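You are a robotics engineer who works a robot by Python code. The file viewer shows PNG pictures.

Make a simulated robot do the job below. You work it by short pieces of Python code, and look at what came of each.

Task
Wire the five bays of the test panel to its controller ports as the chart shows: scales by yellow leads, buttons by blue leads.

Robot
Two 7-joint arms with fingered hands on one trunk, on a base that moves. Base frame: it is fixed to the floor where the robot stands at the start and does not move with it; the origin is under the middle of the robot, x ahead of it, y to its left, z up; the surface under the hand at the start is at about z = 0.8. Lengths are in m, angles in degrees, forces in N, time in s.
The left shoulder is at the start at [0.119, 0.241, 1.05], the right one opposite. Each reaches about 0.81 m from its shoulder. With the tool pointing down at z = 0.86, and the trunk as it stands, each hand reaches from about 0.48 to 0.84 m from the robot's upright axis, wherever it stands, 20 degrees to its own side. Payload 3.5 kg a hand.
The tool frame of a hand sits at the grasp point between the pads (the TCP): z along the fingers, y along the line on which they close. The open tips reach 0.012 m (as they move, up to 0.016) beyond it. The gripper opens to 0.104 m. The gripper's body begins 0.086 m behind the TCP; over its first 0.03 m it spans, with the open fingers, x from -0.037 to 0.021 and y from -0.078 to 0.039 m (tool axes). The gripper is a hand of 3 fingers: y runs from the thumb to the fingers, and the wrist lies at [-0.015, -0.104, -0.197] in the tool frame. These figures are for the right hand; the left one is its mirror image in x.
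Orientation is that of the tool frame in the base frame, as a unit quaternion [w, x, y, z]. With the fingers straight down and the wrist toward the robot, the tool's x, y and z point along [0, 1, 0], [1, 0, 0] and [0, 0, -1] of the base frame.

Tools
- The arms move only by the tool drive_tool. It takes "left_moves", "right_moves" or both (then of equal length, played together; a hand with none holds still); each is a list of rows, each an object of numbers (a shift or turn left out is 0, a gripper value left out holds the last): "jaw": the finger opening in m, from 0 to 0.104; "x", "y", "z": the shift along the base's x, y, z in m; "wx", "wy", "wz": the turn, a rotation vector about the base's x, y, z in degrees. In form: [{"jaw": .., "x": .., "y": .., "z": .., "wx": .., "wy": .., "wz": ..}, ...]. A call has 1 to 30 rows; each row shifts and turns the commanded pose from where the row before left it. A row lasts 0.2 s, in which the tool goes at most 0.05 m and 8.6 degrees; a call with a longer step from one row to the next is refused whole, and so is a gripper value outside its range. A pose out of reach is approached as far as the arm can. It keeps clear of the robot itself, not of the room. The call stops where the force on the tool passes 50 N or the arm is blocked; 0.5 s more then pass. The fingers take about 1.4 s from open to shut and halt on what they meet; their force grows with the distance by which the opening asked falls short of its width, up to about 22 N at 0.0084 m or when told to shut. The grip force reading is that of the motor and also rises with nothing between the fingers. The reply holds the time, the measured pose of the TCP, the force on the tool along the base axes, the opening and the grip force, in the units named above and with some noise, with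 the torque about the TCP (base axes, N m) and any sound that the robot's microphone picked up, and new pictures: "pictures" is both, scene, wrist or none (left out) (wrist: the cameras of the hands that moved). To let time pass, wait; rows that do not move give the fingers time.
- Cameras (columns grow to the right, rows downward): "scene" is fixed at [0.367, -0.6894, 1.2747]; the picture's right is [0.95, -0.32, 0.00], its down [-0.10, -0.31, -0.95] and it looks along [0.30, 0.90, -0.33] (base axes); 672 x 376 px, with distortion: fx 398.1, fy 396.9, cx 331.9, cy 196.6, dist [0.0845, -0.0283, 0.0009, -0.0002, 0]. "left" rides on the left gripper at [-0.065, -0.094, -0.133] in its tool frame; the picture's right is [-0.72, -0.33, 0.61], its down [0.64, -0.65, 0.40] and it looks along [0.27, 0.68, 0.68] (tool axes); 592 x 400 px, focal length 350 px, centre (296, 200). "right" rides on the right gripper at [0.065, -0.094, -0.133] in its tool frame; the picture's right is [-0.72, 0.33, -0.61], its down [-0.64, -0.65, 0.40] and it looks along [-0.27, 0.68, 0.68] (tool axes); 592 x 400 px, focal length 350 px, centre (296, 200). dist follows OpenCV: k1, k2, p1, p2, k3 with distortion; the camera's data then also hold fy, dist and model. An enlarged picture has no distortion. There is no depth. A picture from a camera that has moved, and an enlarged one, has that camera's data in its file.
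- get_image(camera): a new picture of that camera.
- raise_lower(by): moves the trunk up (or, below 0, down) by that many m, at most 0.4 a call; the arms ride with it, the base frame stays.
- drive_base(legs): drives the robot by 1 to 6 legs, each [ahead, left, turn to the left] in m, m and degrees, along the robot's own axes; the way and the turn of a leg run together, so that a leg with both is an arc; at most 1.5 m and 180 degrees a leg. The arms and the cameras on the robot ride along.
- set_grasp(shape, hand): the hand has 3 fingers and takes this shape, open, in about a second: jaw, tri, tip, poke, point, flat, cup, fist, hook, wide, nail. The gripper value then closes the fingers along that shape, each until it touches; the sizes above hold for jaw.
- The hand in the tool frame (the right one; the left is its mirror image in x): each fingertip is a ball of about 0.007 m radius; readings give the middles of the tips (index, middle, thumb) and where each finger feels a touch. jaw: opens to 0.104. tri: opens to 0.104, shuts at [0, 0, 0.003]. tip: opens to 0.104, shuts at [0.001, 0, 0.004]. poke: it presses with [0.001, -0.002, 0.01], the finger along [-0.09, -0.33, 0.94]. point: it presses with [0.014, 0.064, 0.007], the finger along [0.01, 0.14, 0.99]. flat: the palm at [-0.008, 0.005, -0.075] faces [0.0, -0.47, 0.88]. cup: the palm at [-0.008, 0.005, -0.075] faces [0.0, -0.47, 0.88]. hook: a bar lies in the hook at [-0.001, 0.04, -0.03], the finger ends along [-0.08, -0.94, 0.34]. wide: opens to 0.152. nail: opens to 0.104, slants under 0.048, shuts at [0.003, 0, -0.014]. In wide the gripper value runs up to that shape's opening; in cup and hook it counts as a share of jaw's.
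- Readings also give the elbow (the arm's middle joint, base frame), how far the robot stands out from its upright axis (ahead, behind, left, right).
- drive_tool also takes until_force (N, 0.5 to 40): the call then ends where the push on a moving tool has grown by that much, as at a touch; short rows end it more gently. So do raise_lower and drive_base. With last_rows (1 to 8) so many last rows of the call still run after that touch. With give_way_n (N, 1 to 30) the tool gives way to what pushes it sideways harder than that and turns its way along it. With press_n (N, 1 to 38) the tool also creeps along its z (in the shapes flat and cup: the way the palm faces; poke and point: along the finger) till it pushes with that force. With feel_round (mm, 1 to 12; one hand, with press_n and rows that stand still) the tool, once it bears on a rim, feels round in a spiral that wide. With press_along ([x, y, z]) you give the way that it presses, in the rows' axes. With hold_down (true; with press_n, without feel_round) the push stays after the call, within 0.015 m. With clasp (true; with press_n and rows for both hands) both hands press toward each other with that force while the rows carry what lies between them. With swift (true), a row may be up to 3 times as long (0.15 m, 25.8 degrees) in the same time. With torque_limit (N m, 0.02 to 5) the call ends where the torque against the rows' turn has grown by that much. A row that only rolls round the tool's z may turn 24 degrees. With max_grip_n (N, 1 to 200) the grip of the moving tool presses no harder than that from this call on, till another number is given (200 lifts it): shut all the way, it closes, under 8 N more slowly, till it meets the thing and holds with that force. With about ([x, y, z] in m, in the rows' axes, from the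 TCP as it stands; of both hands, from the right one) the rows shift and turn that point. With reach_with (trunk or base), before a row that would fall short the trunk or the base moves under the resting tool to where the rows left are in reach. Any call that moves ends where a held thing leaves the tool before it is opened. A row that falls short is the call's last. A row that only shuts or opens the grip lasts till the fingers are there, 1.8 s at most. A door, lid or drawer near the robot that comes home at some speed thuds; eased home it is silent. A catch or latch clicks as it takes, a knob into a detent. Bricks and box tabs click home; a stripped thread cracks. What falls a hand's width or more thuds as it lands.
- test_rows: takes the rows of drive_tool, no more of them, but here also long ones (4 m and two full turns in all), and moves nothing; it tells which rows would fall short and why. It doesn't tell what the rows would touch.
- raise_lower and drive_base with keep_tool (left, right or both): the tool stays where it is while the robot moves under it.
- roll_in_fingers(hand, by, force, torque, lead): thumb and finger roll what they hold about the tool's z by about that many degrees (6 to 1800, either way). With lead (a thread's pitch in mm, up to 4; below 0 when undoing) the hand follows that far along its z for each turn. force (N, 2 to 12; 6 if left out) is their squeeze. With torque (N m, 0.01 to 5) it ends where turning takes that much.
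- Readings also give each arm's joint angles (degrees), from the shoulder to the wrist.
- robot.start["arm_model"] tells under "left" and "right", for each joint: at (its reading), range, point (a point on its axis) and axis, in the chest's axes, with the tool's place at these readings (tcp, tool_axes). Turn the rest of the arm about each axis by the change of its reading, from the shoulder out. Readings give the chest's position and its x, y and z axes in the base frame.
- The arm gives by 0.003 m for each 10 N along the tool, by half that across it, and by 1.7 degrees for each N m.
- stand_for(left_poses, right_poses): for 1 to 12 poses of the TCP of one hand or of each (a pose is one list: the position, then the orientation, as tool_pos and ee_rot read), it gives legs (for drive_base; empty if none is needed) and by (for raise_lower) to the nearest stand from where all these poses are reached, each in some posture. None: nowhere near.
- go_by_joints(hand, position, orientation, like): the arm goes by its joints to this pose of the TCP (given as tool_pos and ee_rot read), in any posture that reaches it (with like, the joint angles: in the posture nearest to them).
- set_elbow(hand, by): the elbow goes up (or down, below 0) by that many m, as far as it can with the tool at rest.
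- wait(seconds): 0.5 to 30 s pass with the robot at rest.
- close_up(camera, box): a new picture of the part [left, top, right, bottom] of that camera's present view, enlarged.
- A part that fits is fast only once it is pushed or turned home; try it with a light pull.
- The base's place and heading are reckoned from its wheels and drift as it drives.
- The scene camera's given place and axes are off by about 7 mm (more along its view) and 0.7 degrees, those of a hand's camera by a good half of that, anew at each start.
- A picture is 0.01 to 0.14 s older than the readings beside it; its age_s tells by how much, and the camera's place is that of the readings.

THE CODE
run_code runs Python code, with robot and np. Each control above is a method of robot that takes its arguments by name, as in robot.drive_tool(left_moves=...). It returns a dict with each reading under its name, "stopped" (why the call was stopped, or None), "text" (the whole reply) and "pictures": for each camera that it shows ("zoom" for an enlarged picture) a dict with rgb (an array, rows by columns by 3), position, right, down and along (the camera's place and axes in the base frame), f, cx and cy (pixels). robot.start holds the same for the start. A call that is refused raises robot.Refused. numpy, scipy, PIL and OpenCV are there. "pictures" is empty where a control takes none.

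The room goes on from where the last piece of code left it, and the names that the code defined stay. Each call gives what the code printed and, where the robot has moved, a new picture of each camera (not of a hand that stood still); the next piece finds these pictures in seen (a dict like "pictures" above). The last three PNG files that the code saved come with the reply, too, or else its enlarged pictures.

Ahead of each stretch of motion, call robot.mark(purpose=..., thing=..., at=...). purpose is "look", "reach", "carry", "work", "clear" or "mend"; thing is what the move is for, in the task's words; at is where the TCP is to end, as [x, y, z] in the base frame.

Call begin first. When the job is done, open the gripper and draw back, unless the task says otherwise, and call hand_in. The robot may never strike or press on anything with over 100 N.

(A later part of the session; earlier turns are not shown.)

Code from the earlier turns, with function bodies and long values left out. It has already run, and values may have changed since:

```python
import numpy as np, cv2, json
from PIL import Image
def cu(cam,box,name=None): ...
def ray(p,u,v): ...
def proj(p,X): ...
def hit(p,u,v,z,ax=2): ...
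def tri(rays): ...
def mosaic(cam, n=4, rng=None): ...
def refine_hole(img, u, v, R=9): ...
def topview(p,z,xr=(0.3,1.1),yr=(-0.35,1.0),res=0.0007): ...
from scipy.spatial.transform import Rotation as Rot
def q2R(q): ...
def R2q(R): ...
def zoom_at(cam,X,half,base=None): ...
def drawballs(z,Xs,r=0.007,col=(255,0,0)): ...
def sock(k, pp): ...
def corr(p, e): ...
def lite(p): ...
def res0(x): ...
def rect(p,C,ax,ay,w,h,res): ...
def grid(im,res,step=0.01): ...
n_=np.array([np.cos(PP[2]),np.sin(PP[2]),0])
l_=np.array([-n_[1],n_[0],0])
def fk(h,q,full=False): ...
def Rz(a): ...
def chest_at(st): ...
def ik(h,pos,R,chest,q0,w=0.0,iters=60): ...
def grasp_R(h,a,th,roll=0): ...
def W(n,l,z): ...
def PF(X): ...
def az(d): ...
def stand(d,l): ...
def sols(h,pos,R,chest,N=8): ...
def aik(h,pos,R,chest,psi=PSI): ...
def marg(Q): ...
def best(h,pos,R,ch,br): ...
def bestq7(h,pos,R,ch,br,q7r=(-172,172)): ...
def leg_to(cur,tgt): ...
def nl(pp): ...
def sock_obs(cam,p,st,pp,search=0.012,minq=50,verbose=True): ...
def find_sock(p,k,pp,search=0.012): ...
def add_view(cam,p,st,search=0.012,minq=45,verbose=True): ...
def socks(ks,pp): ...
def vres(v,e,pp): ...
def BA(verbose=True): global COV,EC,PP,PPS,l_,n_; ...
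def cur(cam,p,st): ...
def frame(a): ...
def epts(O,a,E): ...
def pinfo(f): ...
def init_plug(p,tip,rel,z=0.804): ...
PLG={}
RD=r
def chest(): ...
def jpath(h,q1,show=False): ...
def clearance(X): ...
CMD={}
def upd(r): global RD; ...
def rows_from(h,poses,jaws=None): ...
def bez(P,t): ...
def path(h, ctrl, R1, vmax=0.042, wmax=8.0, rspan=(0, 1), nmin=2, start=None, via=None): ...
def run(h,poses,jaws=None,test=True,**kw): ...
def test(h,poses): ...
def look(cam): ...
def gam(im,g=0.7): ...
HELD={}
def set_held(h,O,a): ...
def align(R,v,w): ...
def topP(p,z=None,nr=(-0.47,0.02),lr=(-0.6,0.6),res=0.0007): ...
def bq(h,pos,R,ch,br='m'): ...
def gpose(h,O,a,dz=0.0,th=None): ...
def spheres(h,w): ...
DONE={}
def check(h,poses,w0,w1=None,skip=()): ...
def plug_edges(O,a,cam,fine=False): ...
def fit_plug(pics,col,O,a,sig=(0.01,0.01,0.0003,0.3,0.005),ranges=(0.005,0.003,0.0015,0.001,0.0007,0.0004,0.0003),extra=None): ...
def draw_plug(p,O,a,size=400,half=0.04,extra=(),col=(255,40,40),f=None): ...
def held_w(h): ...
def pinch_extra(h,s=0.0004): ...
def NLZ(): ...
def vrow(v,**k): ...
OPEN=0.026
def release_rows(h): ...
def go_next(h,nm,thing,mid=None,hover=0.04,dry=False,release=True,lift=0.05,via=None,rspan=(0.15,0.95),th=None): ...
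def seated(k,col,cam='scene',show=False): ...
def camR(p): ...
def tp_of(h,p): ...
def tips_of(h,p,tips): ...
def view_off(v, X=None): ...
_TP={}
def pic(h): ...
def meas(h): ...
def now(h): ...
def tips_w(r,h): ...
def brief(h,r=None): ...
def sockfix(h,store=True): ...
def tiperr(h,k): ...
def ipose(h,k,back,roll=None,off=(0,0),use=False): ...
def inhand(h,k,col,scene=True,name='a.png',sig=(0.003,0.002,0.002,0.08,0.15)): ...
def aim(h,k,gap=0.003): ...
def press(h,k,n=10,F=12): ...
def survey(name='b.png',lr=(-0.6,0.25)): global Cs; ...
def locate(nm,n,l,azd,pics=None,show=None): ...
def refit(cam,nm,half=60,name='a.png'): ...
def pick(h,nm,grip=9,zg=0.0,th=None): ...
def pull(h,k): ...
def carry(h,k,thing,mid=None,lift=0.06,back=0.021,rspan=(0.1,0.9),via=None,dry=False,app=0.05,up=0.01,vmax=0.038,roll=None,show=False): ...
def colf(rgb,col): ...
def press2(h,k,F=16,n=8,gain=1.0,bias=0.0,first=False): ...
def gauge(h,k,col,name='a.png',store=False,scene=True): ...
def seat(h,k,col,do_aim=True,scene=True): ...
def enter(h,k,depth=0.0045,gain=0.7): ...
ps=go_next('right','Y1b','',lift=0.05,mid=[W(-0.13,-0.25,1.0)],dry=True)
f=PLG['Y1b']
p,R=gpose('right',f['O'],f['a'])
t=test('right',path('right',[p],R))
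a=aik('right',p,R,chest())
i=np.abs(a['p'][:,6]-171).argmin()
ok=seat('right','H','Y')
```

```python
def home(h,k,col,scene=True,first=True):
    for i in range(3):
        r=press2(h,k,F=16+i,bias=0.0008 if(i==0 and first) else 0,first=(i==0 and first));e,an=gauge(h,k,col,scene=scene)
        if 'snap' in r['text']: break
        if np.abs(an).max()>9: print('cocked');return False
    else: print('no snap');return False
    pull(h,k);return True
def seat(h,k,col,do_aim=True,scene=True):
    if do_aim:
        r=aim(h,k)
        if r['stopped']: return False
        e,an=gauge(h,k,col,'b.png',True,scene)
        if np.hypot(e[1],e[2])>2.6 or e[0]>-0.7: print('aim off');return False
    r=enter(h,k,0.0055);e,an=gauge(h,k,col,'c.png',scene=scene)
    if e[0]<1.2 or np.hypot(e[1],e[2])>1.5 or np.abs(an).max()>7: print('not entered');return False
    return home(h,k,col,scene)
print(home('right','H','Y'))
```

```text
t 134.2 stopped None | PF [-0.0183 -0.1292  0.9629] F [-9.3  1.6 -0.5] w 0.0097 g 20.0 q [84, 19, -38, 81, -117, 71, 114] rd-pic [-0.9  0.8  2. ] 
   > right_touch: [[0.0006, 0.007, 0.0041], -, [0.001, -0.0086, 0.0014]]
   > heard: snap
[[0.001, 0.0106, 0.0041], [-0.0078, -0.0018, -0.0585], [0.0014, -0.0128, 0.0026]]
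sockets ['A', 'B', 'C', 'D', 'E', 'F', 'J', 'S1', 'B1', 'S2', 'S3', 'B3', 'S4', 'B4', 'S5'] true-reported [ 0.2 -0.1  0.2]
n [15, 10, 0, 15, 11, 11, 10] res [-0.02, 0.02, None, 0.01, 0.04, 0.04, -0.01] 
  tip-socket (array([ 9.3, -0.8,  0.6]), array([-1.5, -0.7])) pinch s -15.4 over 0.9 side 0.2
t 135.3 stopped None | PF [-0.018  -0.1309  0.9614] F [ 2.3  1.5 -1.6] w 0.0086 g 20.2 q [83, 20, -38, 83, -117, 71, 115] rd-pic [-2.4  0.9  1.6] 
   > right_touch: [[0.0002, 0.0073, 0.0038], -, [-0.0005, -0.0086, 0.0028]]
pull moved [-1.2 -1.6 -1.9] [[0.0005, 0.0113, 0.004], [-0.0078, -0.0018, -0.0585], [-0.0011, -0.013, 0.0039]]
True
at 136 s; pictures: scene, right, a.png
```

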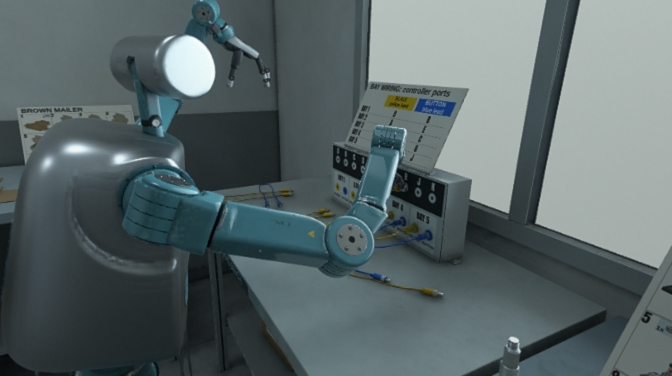

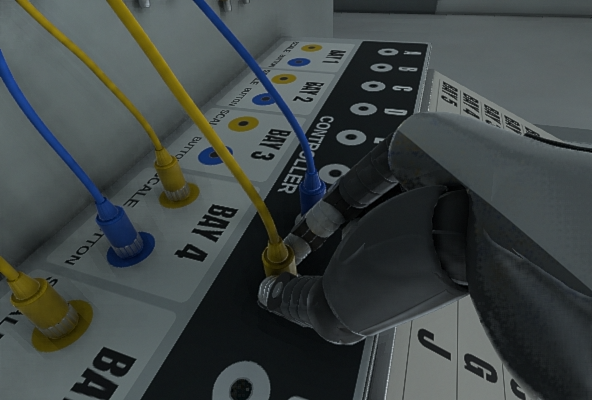

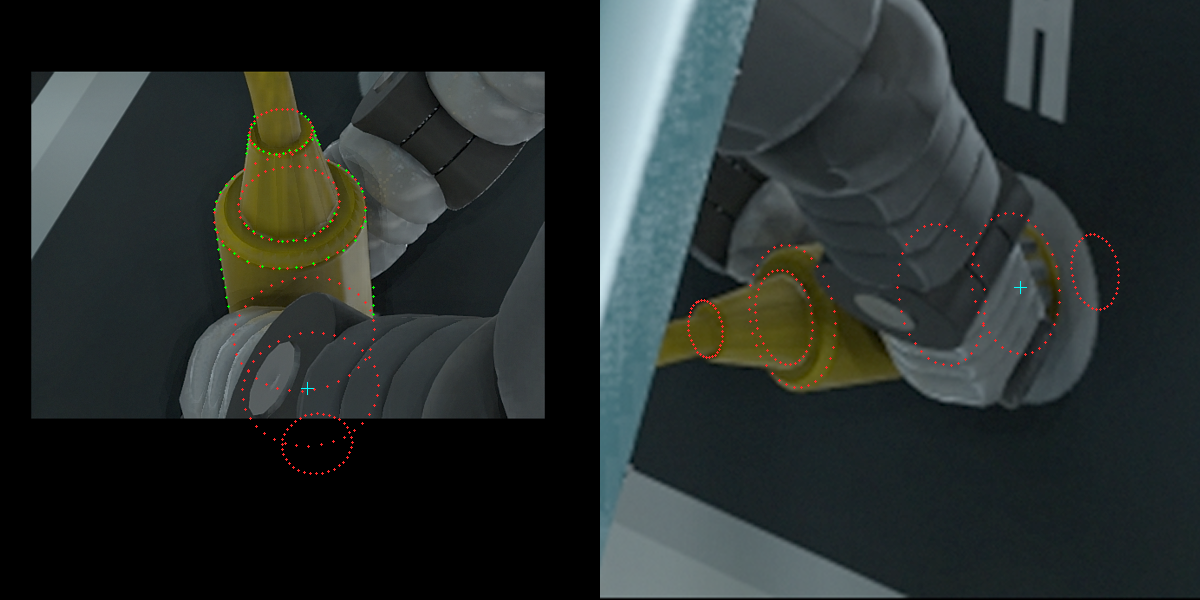

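```python
DONE['H']='Y1b'
Cs=cur('scene',mosaic('scene',4,(340,280,520,376)),0);im=locate('Y2b',-0.114,-0.373,-48)
def jsim(h,q0,q1,w=OPEN):
    cp,cR=chest();ps=[];el=[]
    for t in np.linspace(0,1,21):
        pos,Rt,P,Ax=fk(h,np.array(q0)+(np.array(q1)-q0)*t,True);ps.append((cR@pos+cp,cR@Rt));el.append(cR@P[3]+cp)
    T=np.array([p[0] for p in ps]);d=T[-1]-T[0];s=np.clip((T-T[0])@d/(d@d),0,1);dev=np.linalg.norm(T-T[0]-s[:,None]*d,axis=1)
    return 'dev %.3f minz %.3f elbow minz %.2f '%(dev.max(),T[:,2].min(),np.array(el)[:,2].min())+check(h,ps,w),T
def near_q(h,p,R,br,q0):
    a=aik(h,p,R,chest());i=np.linalg.norm(a[br][:,:4]-np.array(q0)[:4],axis=1).argmin();return a[br][i]
p0,Ra=meas('right');pa=p0-0.07*n_-0.03*l_+[0,0,0.045];q0=near_q('right',pa,Ra,'p',RD['right_joint angles']);print(q0.round())
f=PLG['Y2b']
for dz in(0.04,0.09):
    p,R=gpose('right',f['O'],f['a'],dz);a=aik('right',p,R,chest())
    for i in(22,25,28): print(dz,a['m'][i].round(),marg(a['m'])[i].round(),jsim('right',q0,a['m'][i])[0])
print(PF(jsim('right',q0,a['m'][25])[1][::2]).round(3))
```

```text
Y2b O [-0.1092 -0.3896  0.805 ] az -53.1 pitch -0.0 n [24, 10, 9, 8, 0, 0, 0] res [0.03, 0.08, -0.01, 0.01, None, None, None] sd [0.2 0.6 0.3 1.3 0.2]
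[  83.   29.  -35.  101. -113.   79.  126.]
0.04 [ 75.  61. -66. 122.  20. -71.  10.] 22.0 dev 0.141 minz 0.849 elbow minz 0.96 min clear panel/table/body-table/plugs [31. 40. 68. 44.]
0.04 [102.  63. -98. 122.  22. -66.  23.] 22.0 dev 0.153 minz 0.849 elbow minz 0.97 min clear panel/table/body-table/plugs [41. 40. 68. 44.]
0.04 [ 125.   58. -127.  122.   22.  -61.   37.] 20.0 dev 0.176 minz 0.849 elbow minz 0.97 min clear panel/table/body-table/plugs [53. 40. 68. 25.]
0.09 [ 84.  62. -68. 123.  29. -74.   7.] 21.0 dev 0.174 minz 0.899 elbow minz 0.97 min clear panel/table/body-table/plugs [ 38.  90. 118.  44.]
0.09 [ 112.   64. -101.  123.   31.  -68.   20.] 21.0 dev 0.178 minz 0.898 elbow minz 0.97 min clear panel/table/body-table/plugs [ 43.  90. 118.  44.]
0.09 [ 136.   58. -129.  123.   31.  -61.   33.] 18.0 dev 0.194 minz 0.898 elbow minz 0.97 min clear panel/table/body-table/plugs [ 54.  90. 118.  44.]
[[-0.088 -0.161  1.006]
 [-0.113 -0.106  1.033]
 [-0.141 -0.067  1.062]
 [-0.161 -0.047  1.092]
 [-0.164 -0.045  1.118]
 [-0.146 -0.062  1.133]
 [-0.113 -0.098  1.127]
 [-0.079 -0.151  1.095]
 [-0.06  -0.22   1.039]
 [-0.072 -0.297  0.968]
 [-0.122 -0.373  0.898]]
at 136 s; pictures: 580_zoom.png, 581_zoom.png, 582_zoom.png
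```

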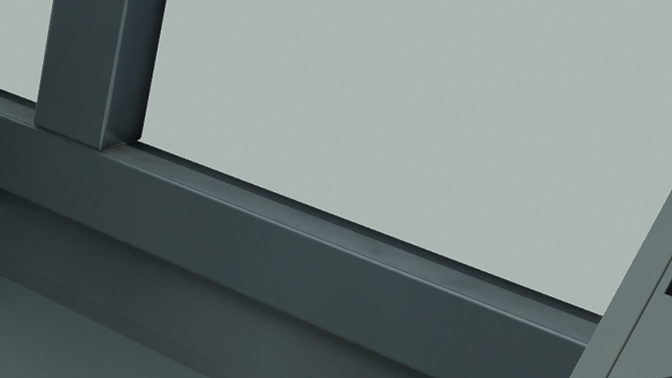

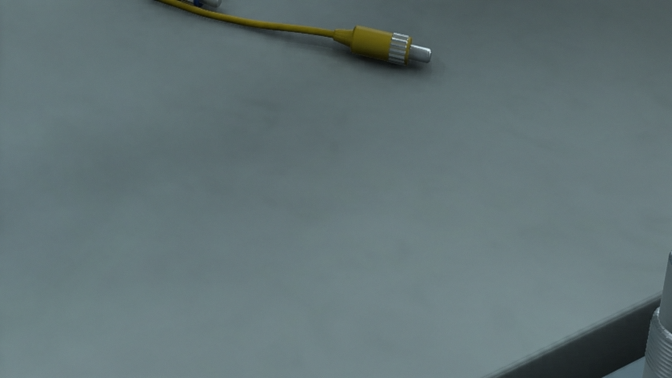

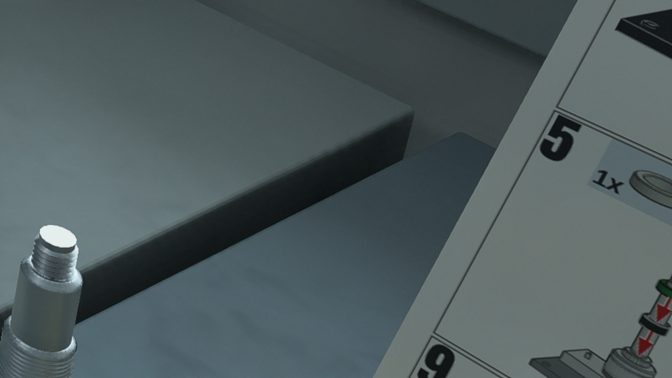

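```python
def release_back(h,v):
    p0,Ra=meas(h);robot.mark(purpose='clear',thing='plug just seated',at=(p0+v).tolist())
    r=upd(robot.drive_tool(**{h+'_moves':[dict(jaw=OPEN)]}));print('opened',r[h+'_grip_width'],r['stopped'],r.get(h+'_touch'))
    p0,Ra=meas(h);ps=path(h,[p0-0.025*n_+[0,0,0.03],p0+v],Ra);return run(h,ps)
def gojoint(h,p,R,q):
    r=upd(robot.go_by_joints(hand=h,position=[float(x) for x in p],orientation=[float(x) for x in R2q(R)],like=[float(x) for x in q]));CMD[h]=(p,R);brief(h);return r
release_back('right',-0.07*n_-0.03*l_+[0,0,0.045])
f=PLG['Y2b'];p,R=gpose('right',f['O'],f['a'],0.055);a=aik('right',p,R,chest());q1=a['m'][25];print(jsim('right',RD['right_joint angles'],q1)[0])
robot.mark(purpose='reach',thing='free end of the bay 4 scale lead',at=gpose('right',f['O'],f['a'])[0].tolist())
gojoint('right',p,R,q1);refit('right','Y2b');Image.fromarray(seated('H','Y')).save('b.png')
```

```text
opened 0.025 None None
t 138.7 stopped None | PF [-0.0915 -0.1622  1.0064] F [ 0.5 -0.7  0.3] w 0.025 g 0.1 q [82, 28, -33, 102, -113, 80, 126] rd-pic [-1.2 -0.   1.4] err [-0.5 -2.2 -1.9] 0.2
dev 0.165 minz 0.864 elbow minz 0.96 min clear panel/table/body-table/plugs [42. 55. 83. 48.]
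t 142.2 stopped None | PF [-0.1222 -0.3745  0.8615] F [-0.5 -0.4  0.4] w 0.0249 g 0.0 q [108, 63, -103, 122, 24, -65, 23] rd-pic [0.5 1.8 0.7] err [-0.4 -1.7 -2.1] 0.2
Y2b O [-0.1098 -0.3907  0.8049] az -53.1 pitch 0.4 n [24, 10, 10, 16, 11, 11, 11] res [0.02, 0.03, 0.02, 0.01, -0.13, -0.01, 0.04] sd [0.4 0.3 0.3 0.3 0.3] moved [-0.6 -1.1 -0.1]
H front to socket [ 0.3 -0.1 -0.2] [24, 10, 10, 15, 0, 0, 0]
at 142 s; pictures: scene, right, a.png, b.png
```

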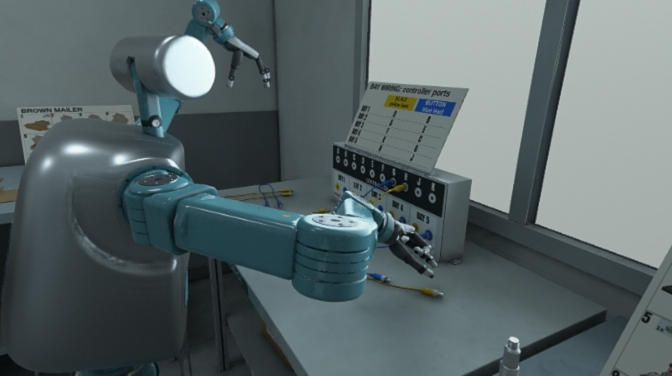

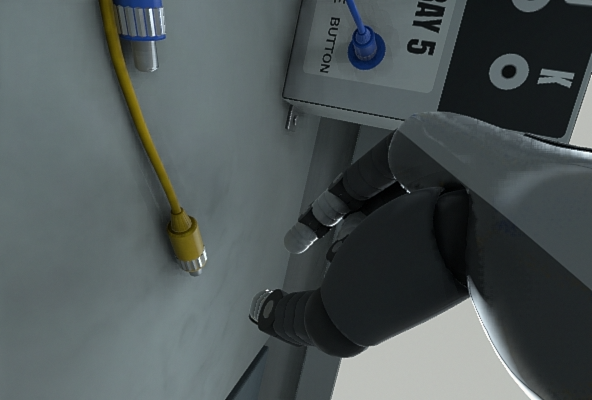

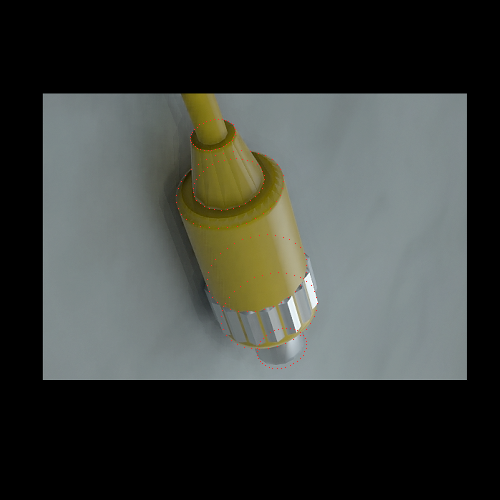

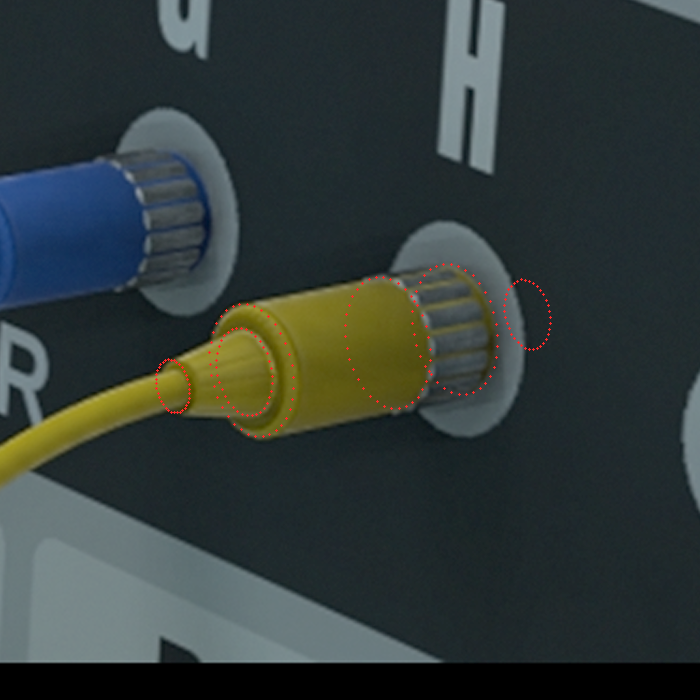

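```python
def droop(h,deg):
    # the cord's weight tips the plug's nose up about the pinch line
    Oh,ah=HELD[h];M=np.array([0,0,0.0037]);Rr=Rot.from_rotvec([0,np.radians(deg)*(-1 if h=='right' else 1),0]).as_matrix();HELD[h]=(M+Rr@(Oh-M),Rr@ah)
pick('right','Y2b')
if RD['right_gripper_force']>4:
    droop('right',4.5);print(held_w('right')[1])
    r=carry('right','K','free end of bay 4 scale lead to port K',lift=0.10,mid=[W(-0.12,-0.3,0.97)],app=0.05,up=0.005,rspan=(0.05,0.85))
    if r and not r['stopped']: survey();_TP.clear();print(gauge('right','K','Y',store=True))
```

```text
t 143.5 stopped None | PF [-0.1232 -0.373   0.809 ] F [-0.4 -0.   1. ] w 0.0249 g 0.0 q [100, 61, -104, 120, 15, -64, 30] rd-pic [0.8 0.8 1.2] err [-0.8  0.9  0.6] 0.4
   > right_touch: [-, -, [0.0028, -0.0231, 0.0115]]
short of aim [ 0.5  0.2 -1.2]
t 144.7 stopped None | PF [-0.1211 -0.3721  0.8077] F [0.3 0.1 2.3] w 0.009 g 9.1 q [100, 61, -104, 119, 15, -64, 30] rd-pic [-0.8  1.8  3.3] 
   > right_touch: [[0.0026, 0.0111, 0.0085], -, [0.0008, -0.0083, 0.003]]
[[-0.0007, 0.0127, 0.0041], [-0.0091, -0.0033, -0.048], [-0.0011, -0.014, 0.0031]]
O [-0.1089 -0.389   0.8043] az -53.6 pitch 0.1 n [6, 7, 0, 13, 7, 11, 10] res [0.1, 0.13, None, 0.02, -0.13, 0.05, -0.02] sd [0.6 0.4 0.1 0.5 0.3] 
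 pinch s -17.5 over 1.8
[ 0.7281 -0.6807  0.0808]
12 min clear panel/table/body-table/plugs [32. 46. 75. 54.] every row is in reach
t 147.8 stopped None | PF [-0.0414 -0.2343  0.9615] F [0.4 0.7 0.5] w 0.0091 g 4.6 q [118, 49, -96, 90, 107, -38, -70] rd-pic [-0.9  0.3  1.5] err [ 0.2 -0.5 -0.2] 0.1
   > right_touch: [[0.0009, 0.0068, 0.0048], -, [0.0008, -0.008, 0.0023]]
[[0.0009, 0.012, 0.0057], [-0.0076, -0.0032, -0.0572], [-0.0011, -0.014, 0.0031]]
sockets ['A', 'B', 'C', 'D', 'E', 'F', 'S1', 'B1', 'S2', 'B2', 'S3', 'B3', 'S4', 'B4', 'S5', 'B5'] true-reported [ 0.2 -0.1  0.2]
n [21, 10, 0, 15, 10, 10, 9] res [-0.01, 0.02, None, 0.01, -0.09, 0.05, -0.02] 
  tip-socket (array([-11.6,  -2. ,  -0.7]), array([-1.3, -0.4])) pinch s -16.2 over 1.1 side -0.0
(array([-11.6,  -2. ,  -0.7]), array([-1.3, -0.4]))
at 148 s; pictures: scene, right, b.png, c.png, a.png
```

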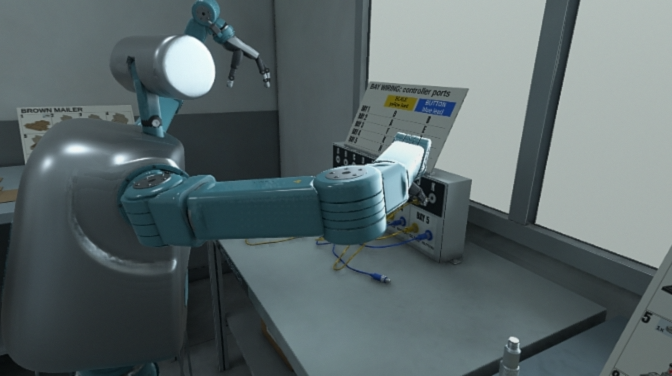

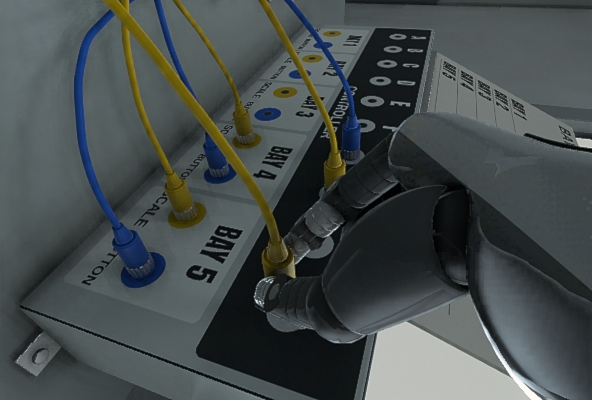

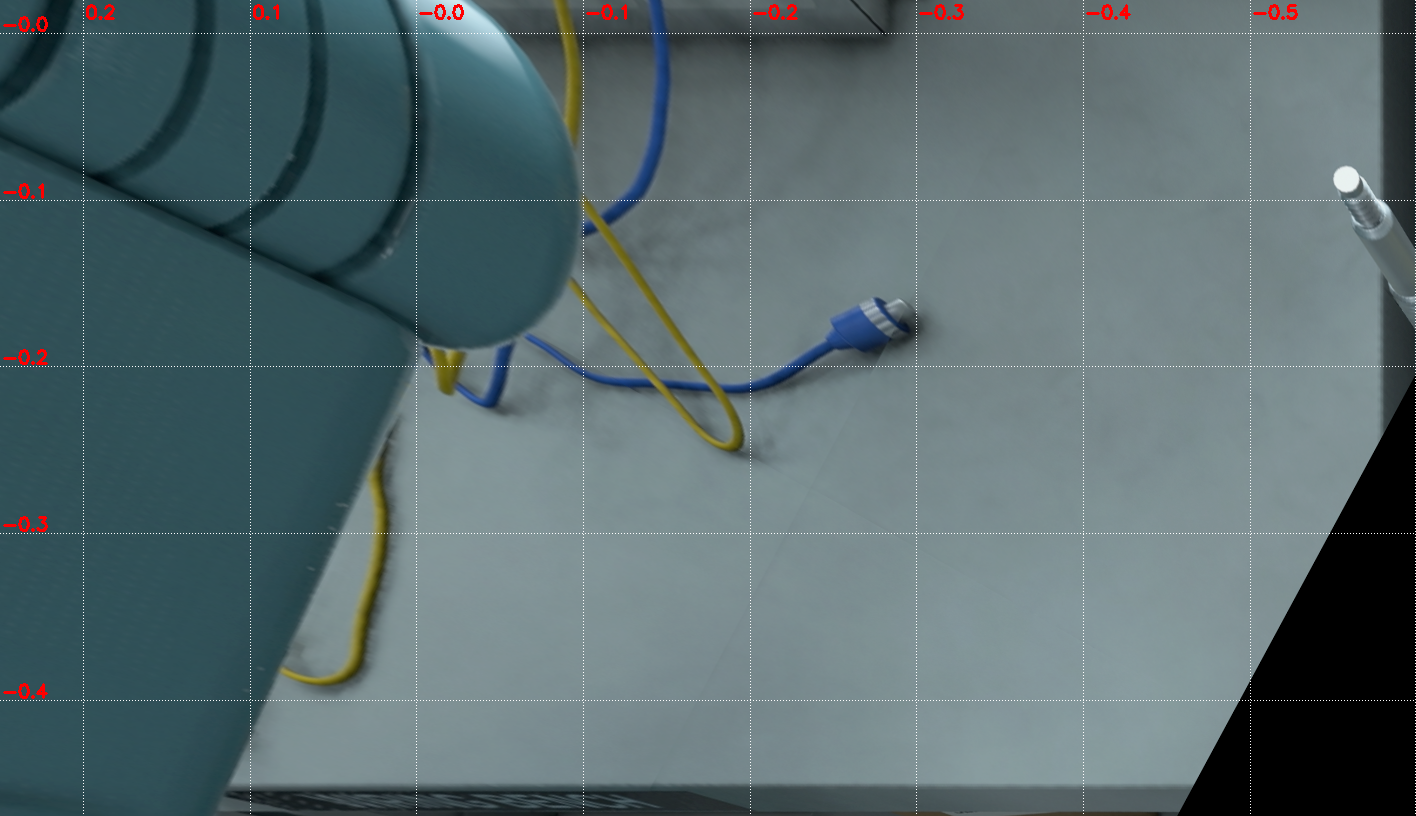

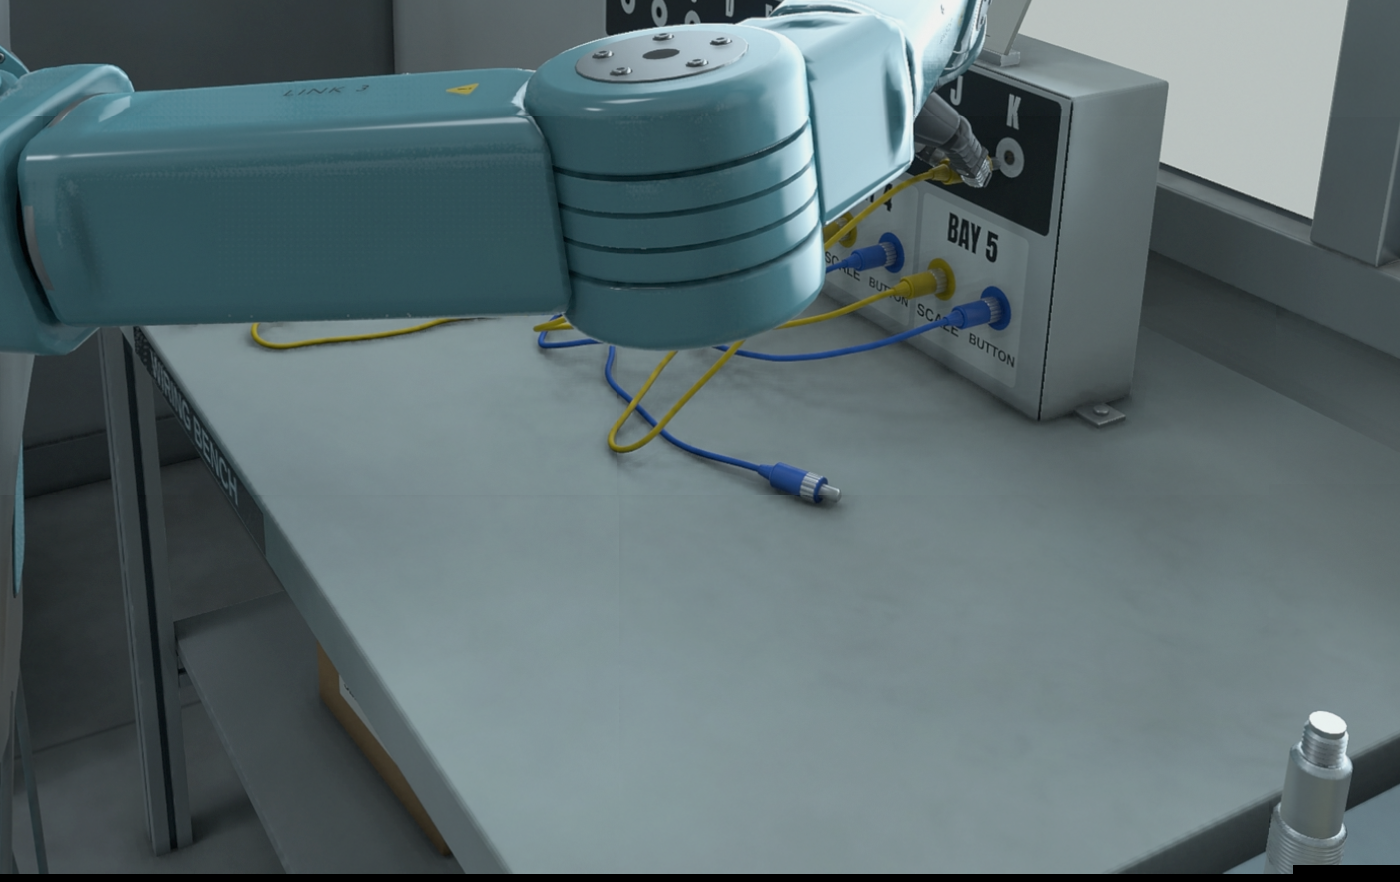

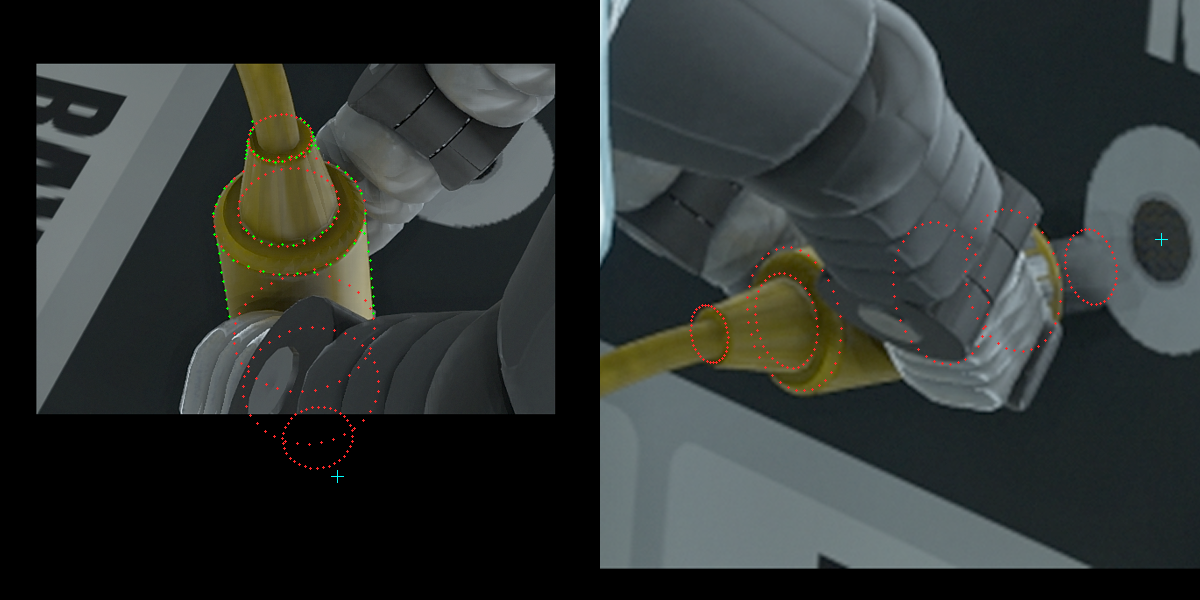

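```python
ok=seat('right','K','Y');print(ok)
```

```text
t 148.9 stopped None | PF [-0.0352 -0.232   0.9625] F [ 0.2  0.3 -0.4] w 0.0082 g 4.6 q [116, 48, -94, 87, 110, -39, -75] rd-pic [1.6 0.2 1. ] err [-2.1  1.   0.5] 0.3
   > right_touch: [[0.0006, 0.0064, 0.0043], -, [0.0001, -0.0086, 0.0032]]
sockets ['E', 'F', 'S3', 'B3', 'S4', 'B4', 'S5', 'B5'] true-reported [ 2.3 -1.   0.3]
n [21, 10, 0, 15, 11, 11, 7] res [-0.02, 0.0, None, 0.03, 0.01, 0.06, -0.02] 
  tip-socket (array([-3.1,  0.2,  0.5]), array([ 0.1, -0.1])) pinch s -16.1 over 1.1 side -0.0
t 151.2 stopped stopped in row 5 (right hand): the force on the tool changed by as much as was asked; the commanded pose now lies on the row's line, as far along as the tool got | PF [-0.026  -0.2342  0.9622] F [ 0.3 -0.7  0.4] w 0.0103 g 9.1 q [116, 47, -94, 84, 110, -40, -76] rd-pic [-0.4  0.6  1.9] 
   > right_touch: [[0.0008, 0.0065, 0.0044], -, [0.0006, -0.008, 0.0025]]
(array([ 6.1, -2.1,  0.2]), array([-0.1, -0.1]))
sockets ['A', 'B', 'C', 'D', 'E', 'S3', 'B3', 'S4', 'S5', 'B5'] true-reported [0.4 0.5 0.5]
n [20, 10, 0, 15, 10, 10, 10] res [-0.04, -0.01, None, 0.01, 0.01, 0.05, -0.01] 
  tip-socket (array([ 3.3, -0.4,  0.5]), array([ 0.2, -0. ])) pinch s -16.4 over 1.2 side -0.2
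t 153.0 stopped None | PF [-0.017  -0.2329  0.962 ] F [-9.8  1.1  0.2] w 0.0094 g 19.9 q [115, 45, -92, 81, 112, -41, -79] rd-pic [-1.9 -0.   2.8] 
   > right_touch: [[0.0009, 0.0064, 0.0036], -, [0.0019, -0.0083, 0.0022]]
   > heard: snap
[[0.0009, 0.0099, 0.0041], [-0.0081, -0.0031, -0.0579], [0.0023, -0.0136, 0.002]]
sockets ['A', 'B', 'C', 'D', 'E', 'B2', 'S3', 'B3', 'S4', 'S5', 'B5'] true-reported [-0.3 -0.5  0.7]
n [16, 10, 0, 15, 10, 10, 11] res [0.01, 0.0, None, 0.03, 0.02, 0.07, -0.03] 
  tip-socket (array([ 9.5, -1.1,  0.7]), array([-1.2,  0.1])) pinch s -15.1 over 0.6 side 0.5
t 154.4 stopped None | PF [-0.0191 -0.2361  0.9619] F [ 2.2 -0.9 -0.9] w 0.0087 g 19.5 q [115, 46, -93, 83, 110, -40, -78] rd-pic [-1.7  1.3  1.3] 
   > right_touch: [[0.0022, 0.0072, 0.0038], -, [-0.0012, -0.0072, 0.002]]
pull moved [-1.9 -1.8 -1.6] [[0.002, 0.0108, 0.0035], [-0.0089, -0.0023, -0.0592], [-0.0019, -0.0124, 0.0028]]
True
at 154 s; pictures: scene, right, b.png, c.png, a.png
```

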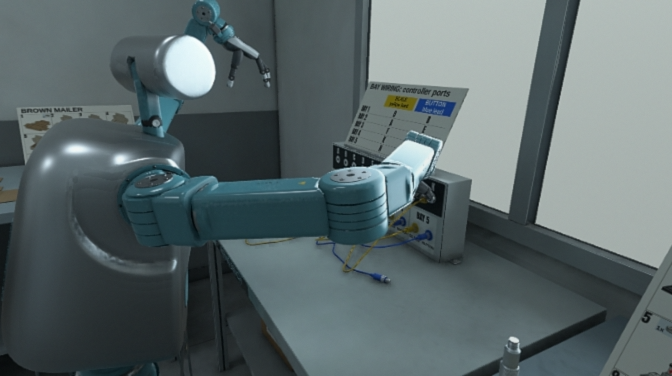

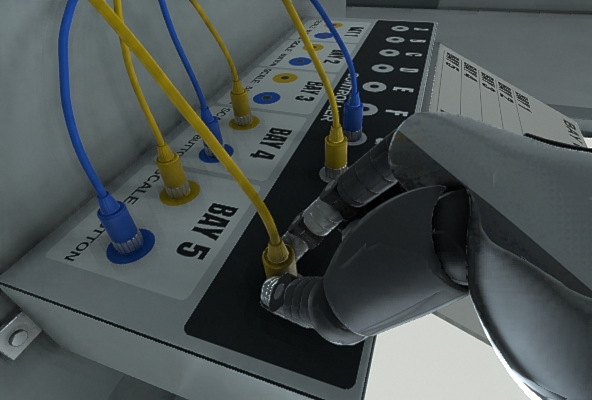

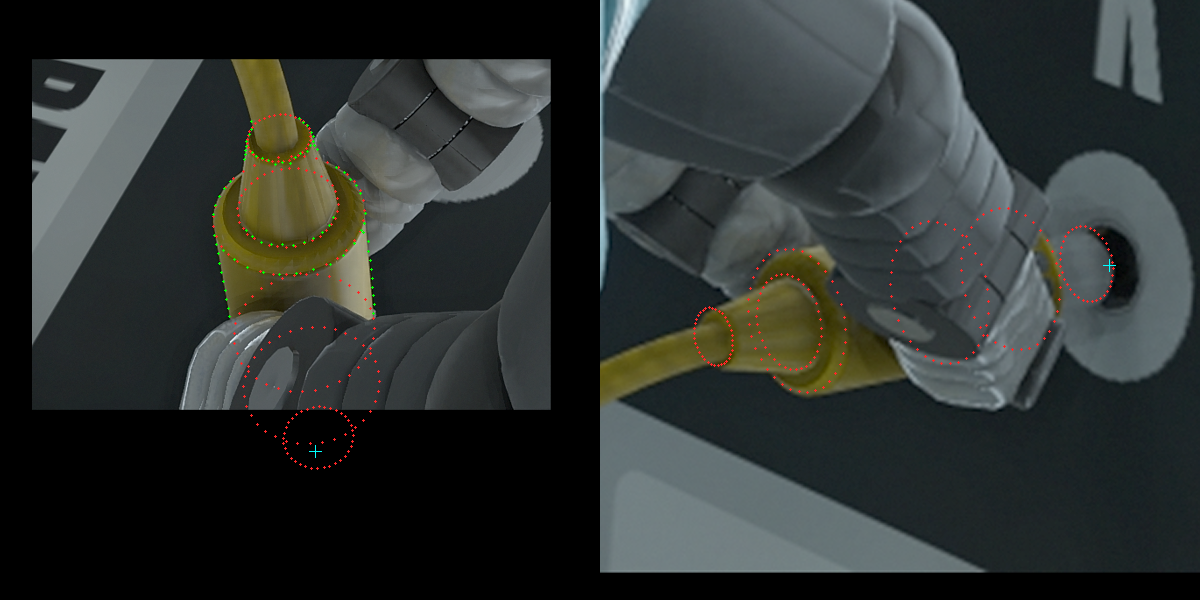

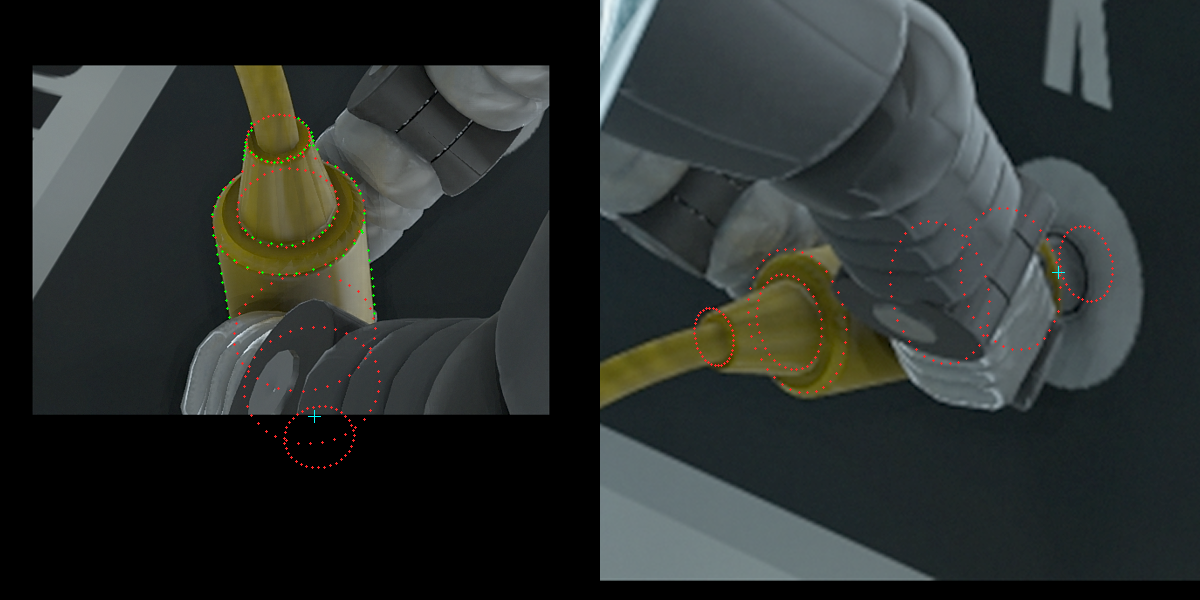

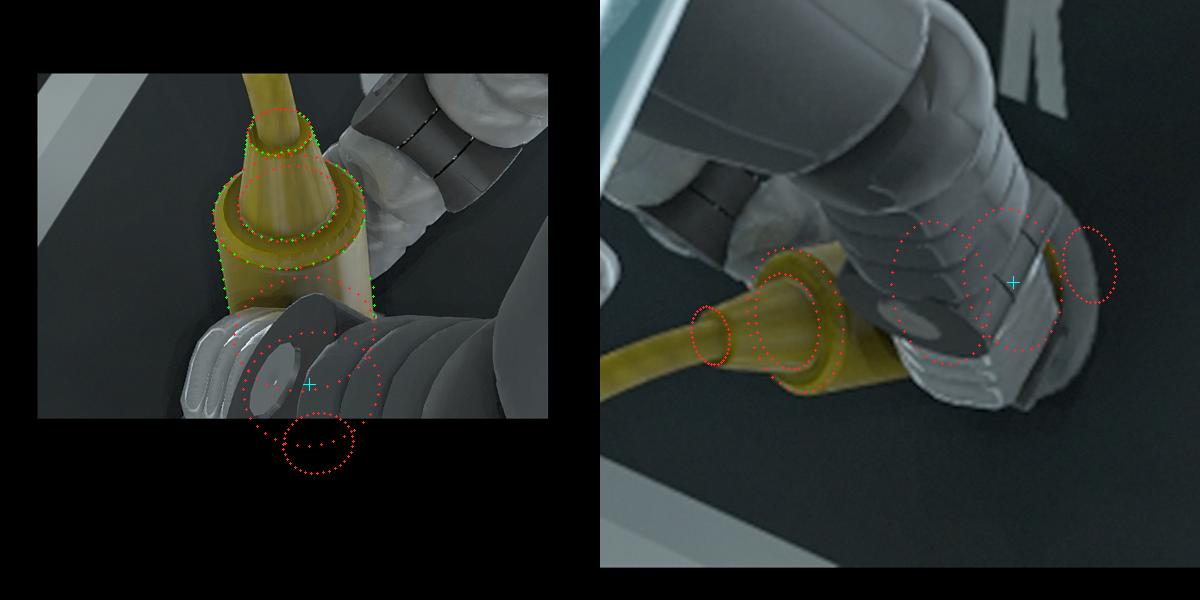

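```python
DONE['K']='Y2b'
Cs=cur('scene',mosaic('scene',4,(340,190,500,300)),0);im=locate('Ba2',-0.18,-0.275,-64)
ps=go_next('right','Ba2','',lift=0.05,mid=[W(-0.14,-0.32,0.97)],dry=True);t=test('right',ps);print(t)
if 'every row' in t:
    r=go_next('right','Ba2','free end of the bay 5 button lead',lift=0.05,mid=[W(-0.14,-0.32,0.97)]);_TP.clear();refit('right','Ba2');Image.fromarray(seated('K','Y')).save('b.png');print(PF(np.array(RD['right_elbow'])))
```

```text
Ba2 O [-0.1728 -0.2914  0.805 ] az -64.8 pitch 0.0 n [22, 10, 8, 8, 0, 0, 0] res [0.12, 0.03, 0.0, 0.01, None, None, None] sd [0.4 0.5 0.3 1.3 0.2]
13 min clear panel/table/body-table/plugs [66. 40. 68. 15.] every row is in reach
every row is in reach
right fingertips at the last pose, as now bent (base frame): [[0.738, 0.056, 0.847], [0.703, 0.082, 0.895], [0.72, 0.042, 0.851]]
13 min clear panel/table/body-table/plugs [66. 40. 68. 15.] every row is in reach
opened 0.027 None None
t 158.9 stopped None | PF [-0.1805 -0.2742  0.8499] F [-0.3  0.6  0.6] w 0.0271 g 0.0 q [109, 40, -107, 130, 27, -100, 49] rd-pic [-1.1  2.3  2. ] err [ 1.2 -1.8  1.3] 0.4
Ba2 O [-0.1711 -0.2936  0.8063] az -64.9 pitch 0.4 n [24, 8, 11, 14, 9, 11, 10] res [-0.01, 0.03, 0.03, -0.01, -0.19, 0.02, 0.04] sd [0.5 0.3 0.2 0.3 0.3] moved [ 1.7 -2.2  1.3]
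K front to socket [ 0.3 -0.  -0.1] [24, 10, 11, 15, 0, 0, 0]
[-0.3664 -0.4582  1.0555]
at 159 s; pictures: scene, right, a.png, b.png
```

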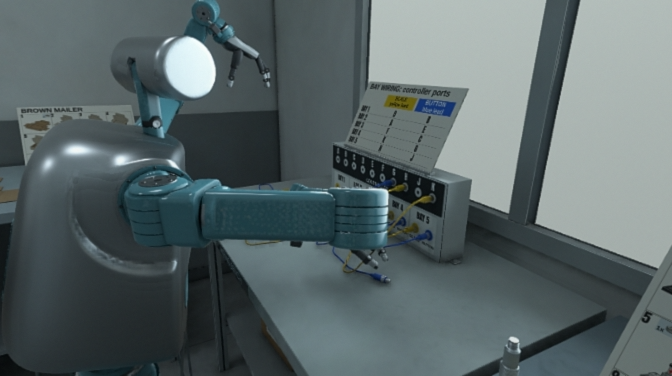

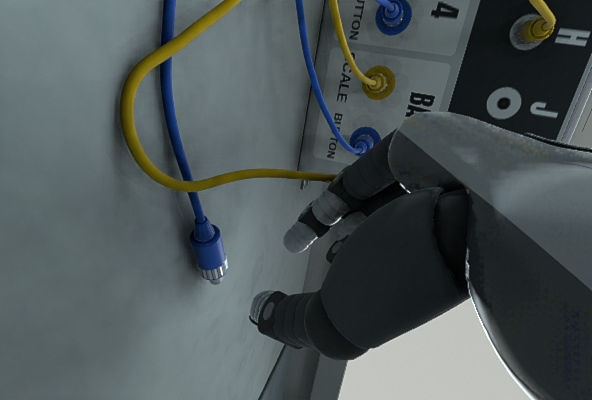

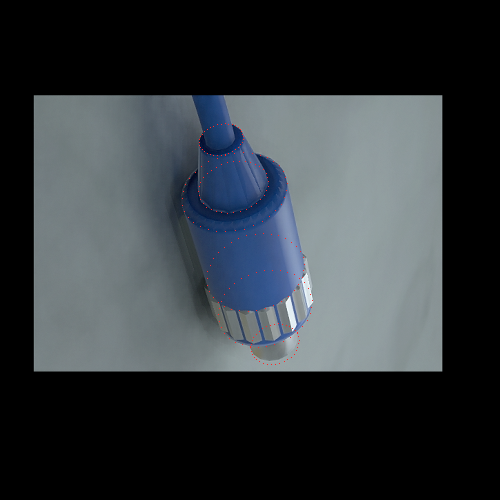

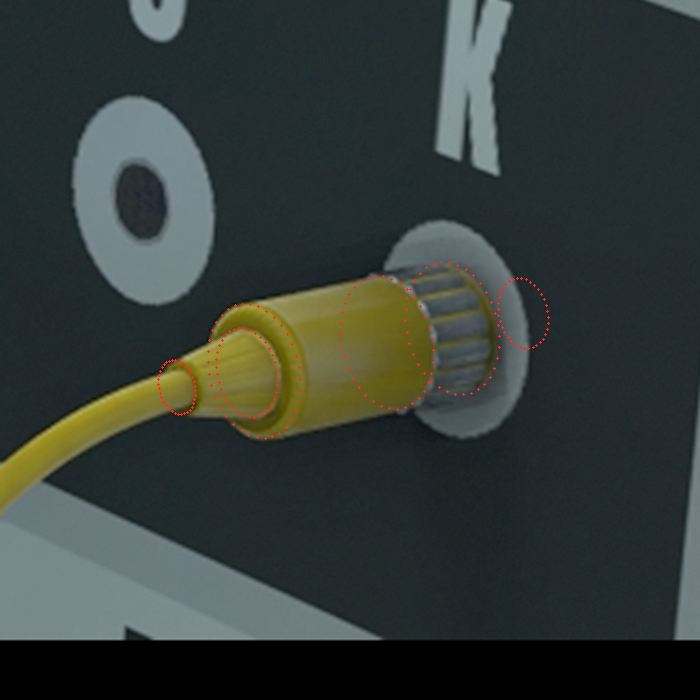

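```python
pick('right','Ba2')
if RD['right_gripper_force']>4:
    droop('right',5)
    r=carry('right','J','free end of bay 5 button lead to port J',lift=0.10,mid=[W(-0.17,-0.29,1.0),W(-0.11,-0.18,1.02),W(-0.08,-0.18,0.985)],app=0.025,up=0.005,rspan=(0.05,0.75),show=True)
    if r and not r['stopped']: survey();_TP.clear();print(gauge('right','J','B',store=True))
```

```text
t 160.1 stopped None | PF [-0.1816 -0.2733  0.8105] F [ 0.1 -0.  -0.4] w 0.0271 g 0.1 q [105, 38, -112, 127, 21, -98, 52] rd-pic [-1.4  1.8 -0.1] err [-1.5  1.3  0.7] 0.4
short of aim [ 1.9 -0.9  1.4]
t 162.0 stopped None | PF [-0.18   -0.2723  0.8113] F [0.5 0.7 1.5] w 0.0 g 8.9 q [105, 38, -111, 127, 22, -98, 52] rd-pic [-0.2 -0.2  1.3] 
   > right_touch: [[0.0012, 0.0068, 0.0058], -, [0.0, -0.009, 0.0053]]
[[0.0013, 0.0099, 0.0063], [-0.0088, -0.0039, -0.0538], [-0.0013, -0.013, 0.0037]]
O [-0.1727 -0.2934  0.8063] az -67.8 pitch 0.7 n [12, 6, 0, 15, 7, 10, 9] res [0.01, 0.16, None, 0.04, -0.18, 0.05, 0.01] sd [0.5 0.3 0.2 0.5 0.3] 
 pinch s -18.4 over 2.0
14 min clear panel/table/body-table/plugs [32. 54. 81. 13.] every row is in reach
[[-0.18  -0.272  0.828]
 [-0.178 -0.273  0.862]
 [-0.175 -0.271  0.893]
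 [-0.169 -0.267  0.92 ]
 [-0.162 -0.26   0.942]
 [-0.153 -0.251  0.96 ]
 [-0.143 -0.24   0.973]
 [-0.132 -0.228  0.982]
 [-0.12  -0.217  0.988]
 [-0.108 -0.205  0.99 ]
 [-0.095 -0.195  0.988]
 [-0.08  -0.186  0.982]
 [-0.056 -0.181  0.968]
 [-0.043 -0.181  0.964]]
t 165.3 stopped None | PF [-0.0448 -0.1825  0.962 ] F [ 0.1  0.7 -0.3] w 0.0 g 8.7 q [116, 43, -93, 90, 103, -39, -65] rd-pic [-0.2  1.7  1.3] err [-1.8 -1.7 -1.5] 0.3
   > right_touch: [[0.0011, 0.0023, 0.0052], -, [-0.0002, -0.0114, 0.0047]]
[[0.001, 0.0057, 0.0058], [-0.0098, -0.002, -0.0592], [-0.0016, -0.0157, 0.0043]]
sockets ['A', 'B', 'C', 'D', 'E', 'S1', 'B1', 'S2', 'B2', 'S3', 'B3', 'S4', 'B4', 'S5', 'B5'] true-reported [-0.   0.5 -0.3]
n [17, 9, 0, 15, 10, 11, 9] res [0.02, 0.04, None, 0.0, -0.03, 0.07, -0.06] 
  tip-socket (array([-13.9,  -2.6,  -4.8]), array([ 4.5, -3.3])) pinch s -16.8 over 3.4 side -0.0
(array([-13.9,  -2.6,  -4.8]), array([ 4.5, -3.3]))
at 166 s; pictures: scene, right, b.png, c.png, a.png
```

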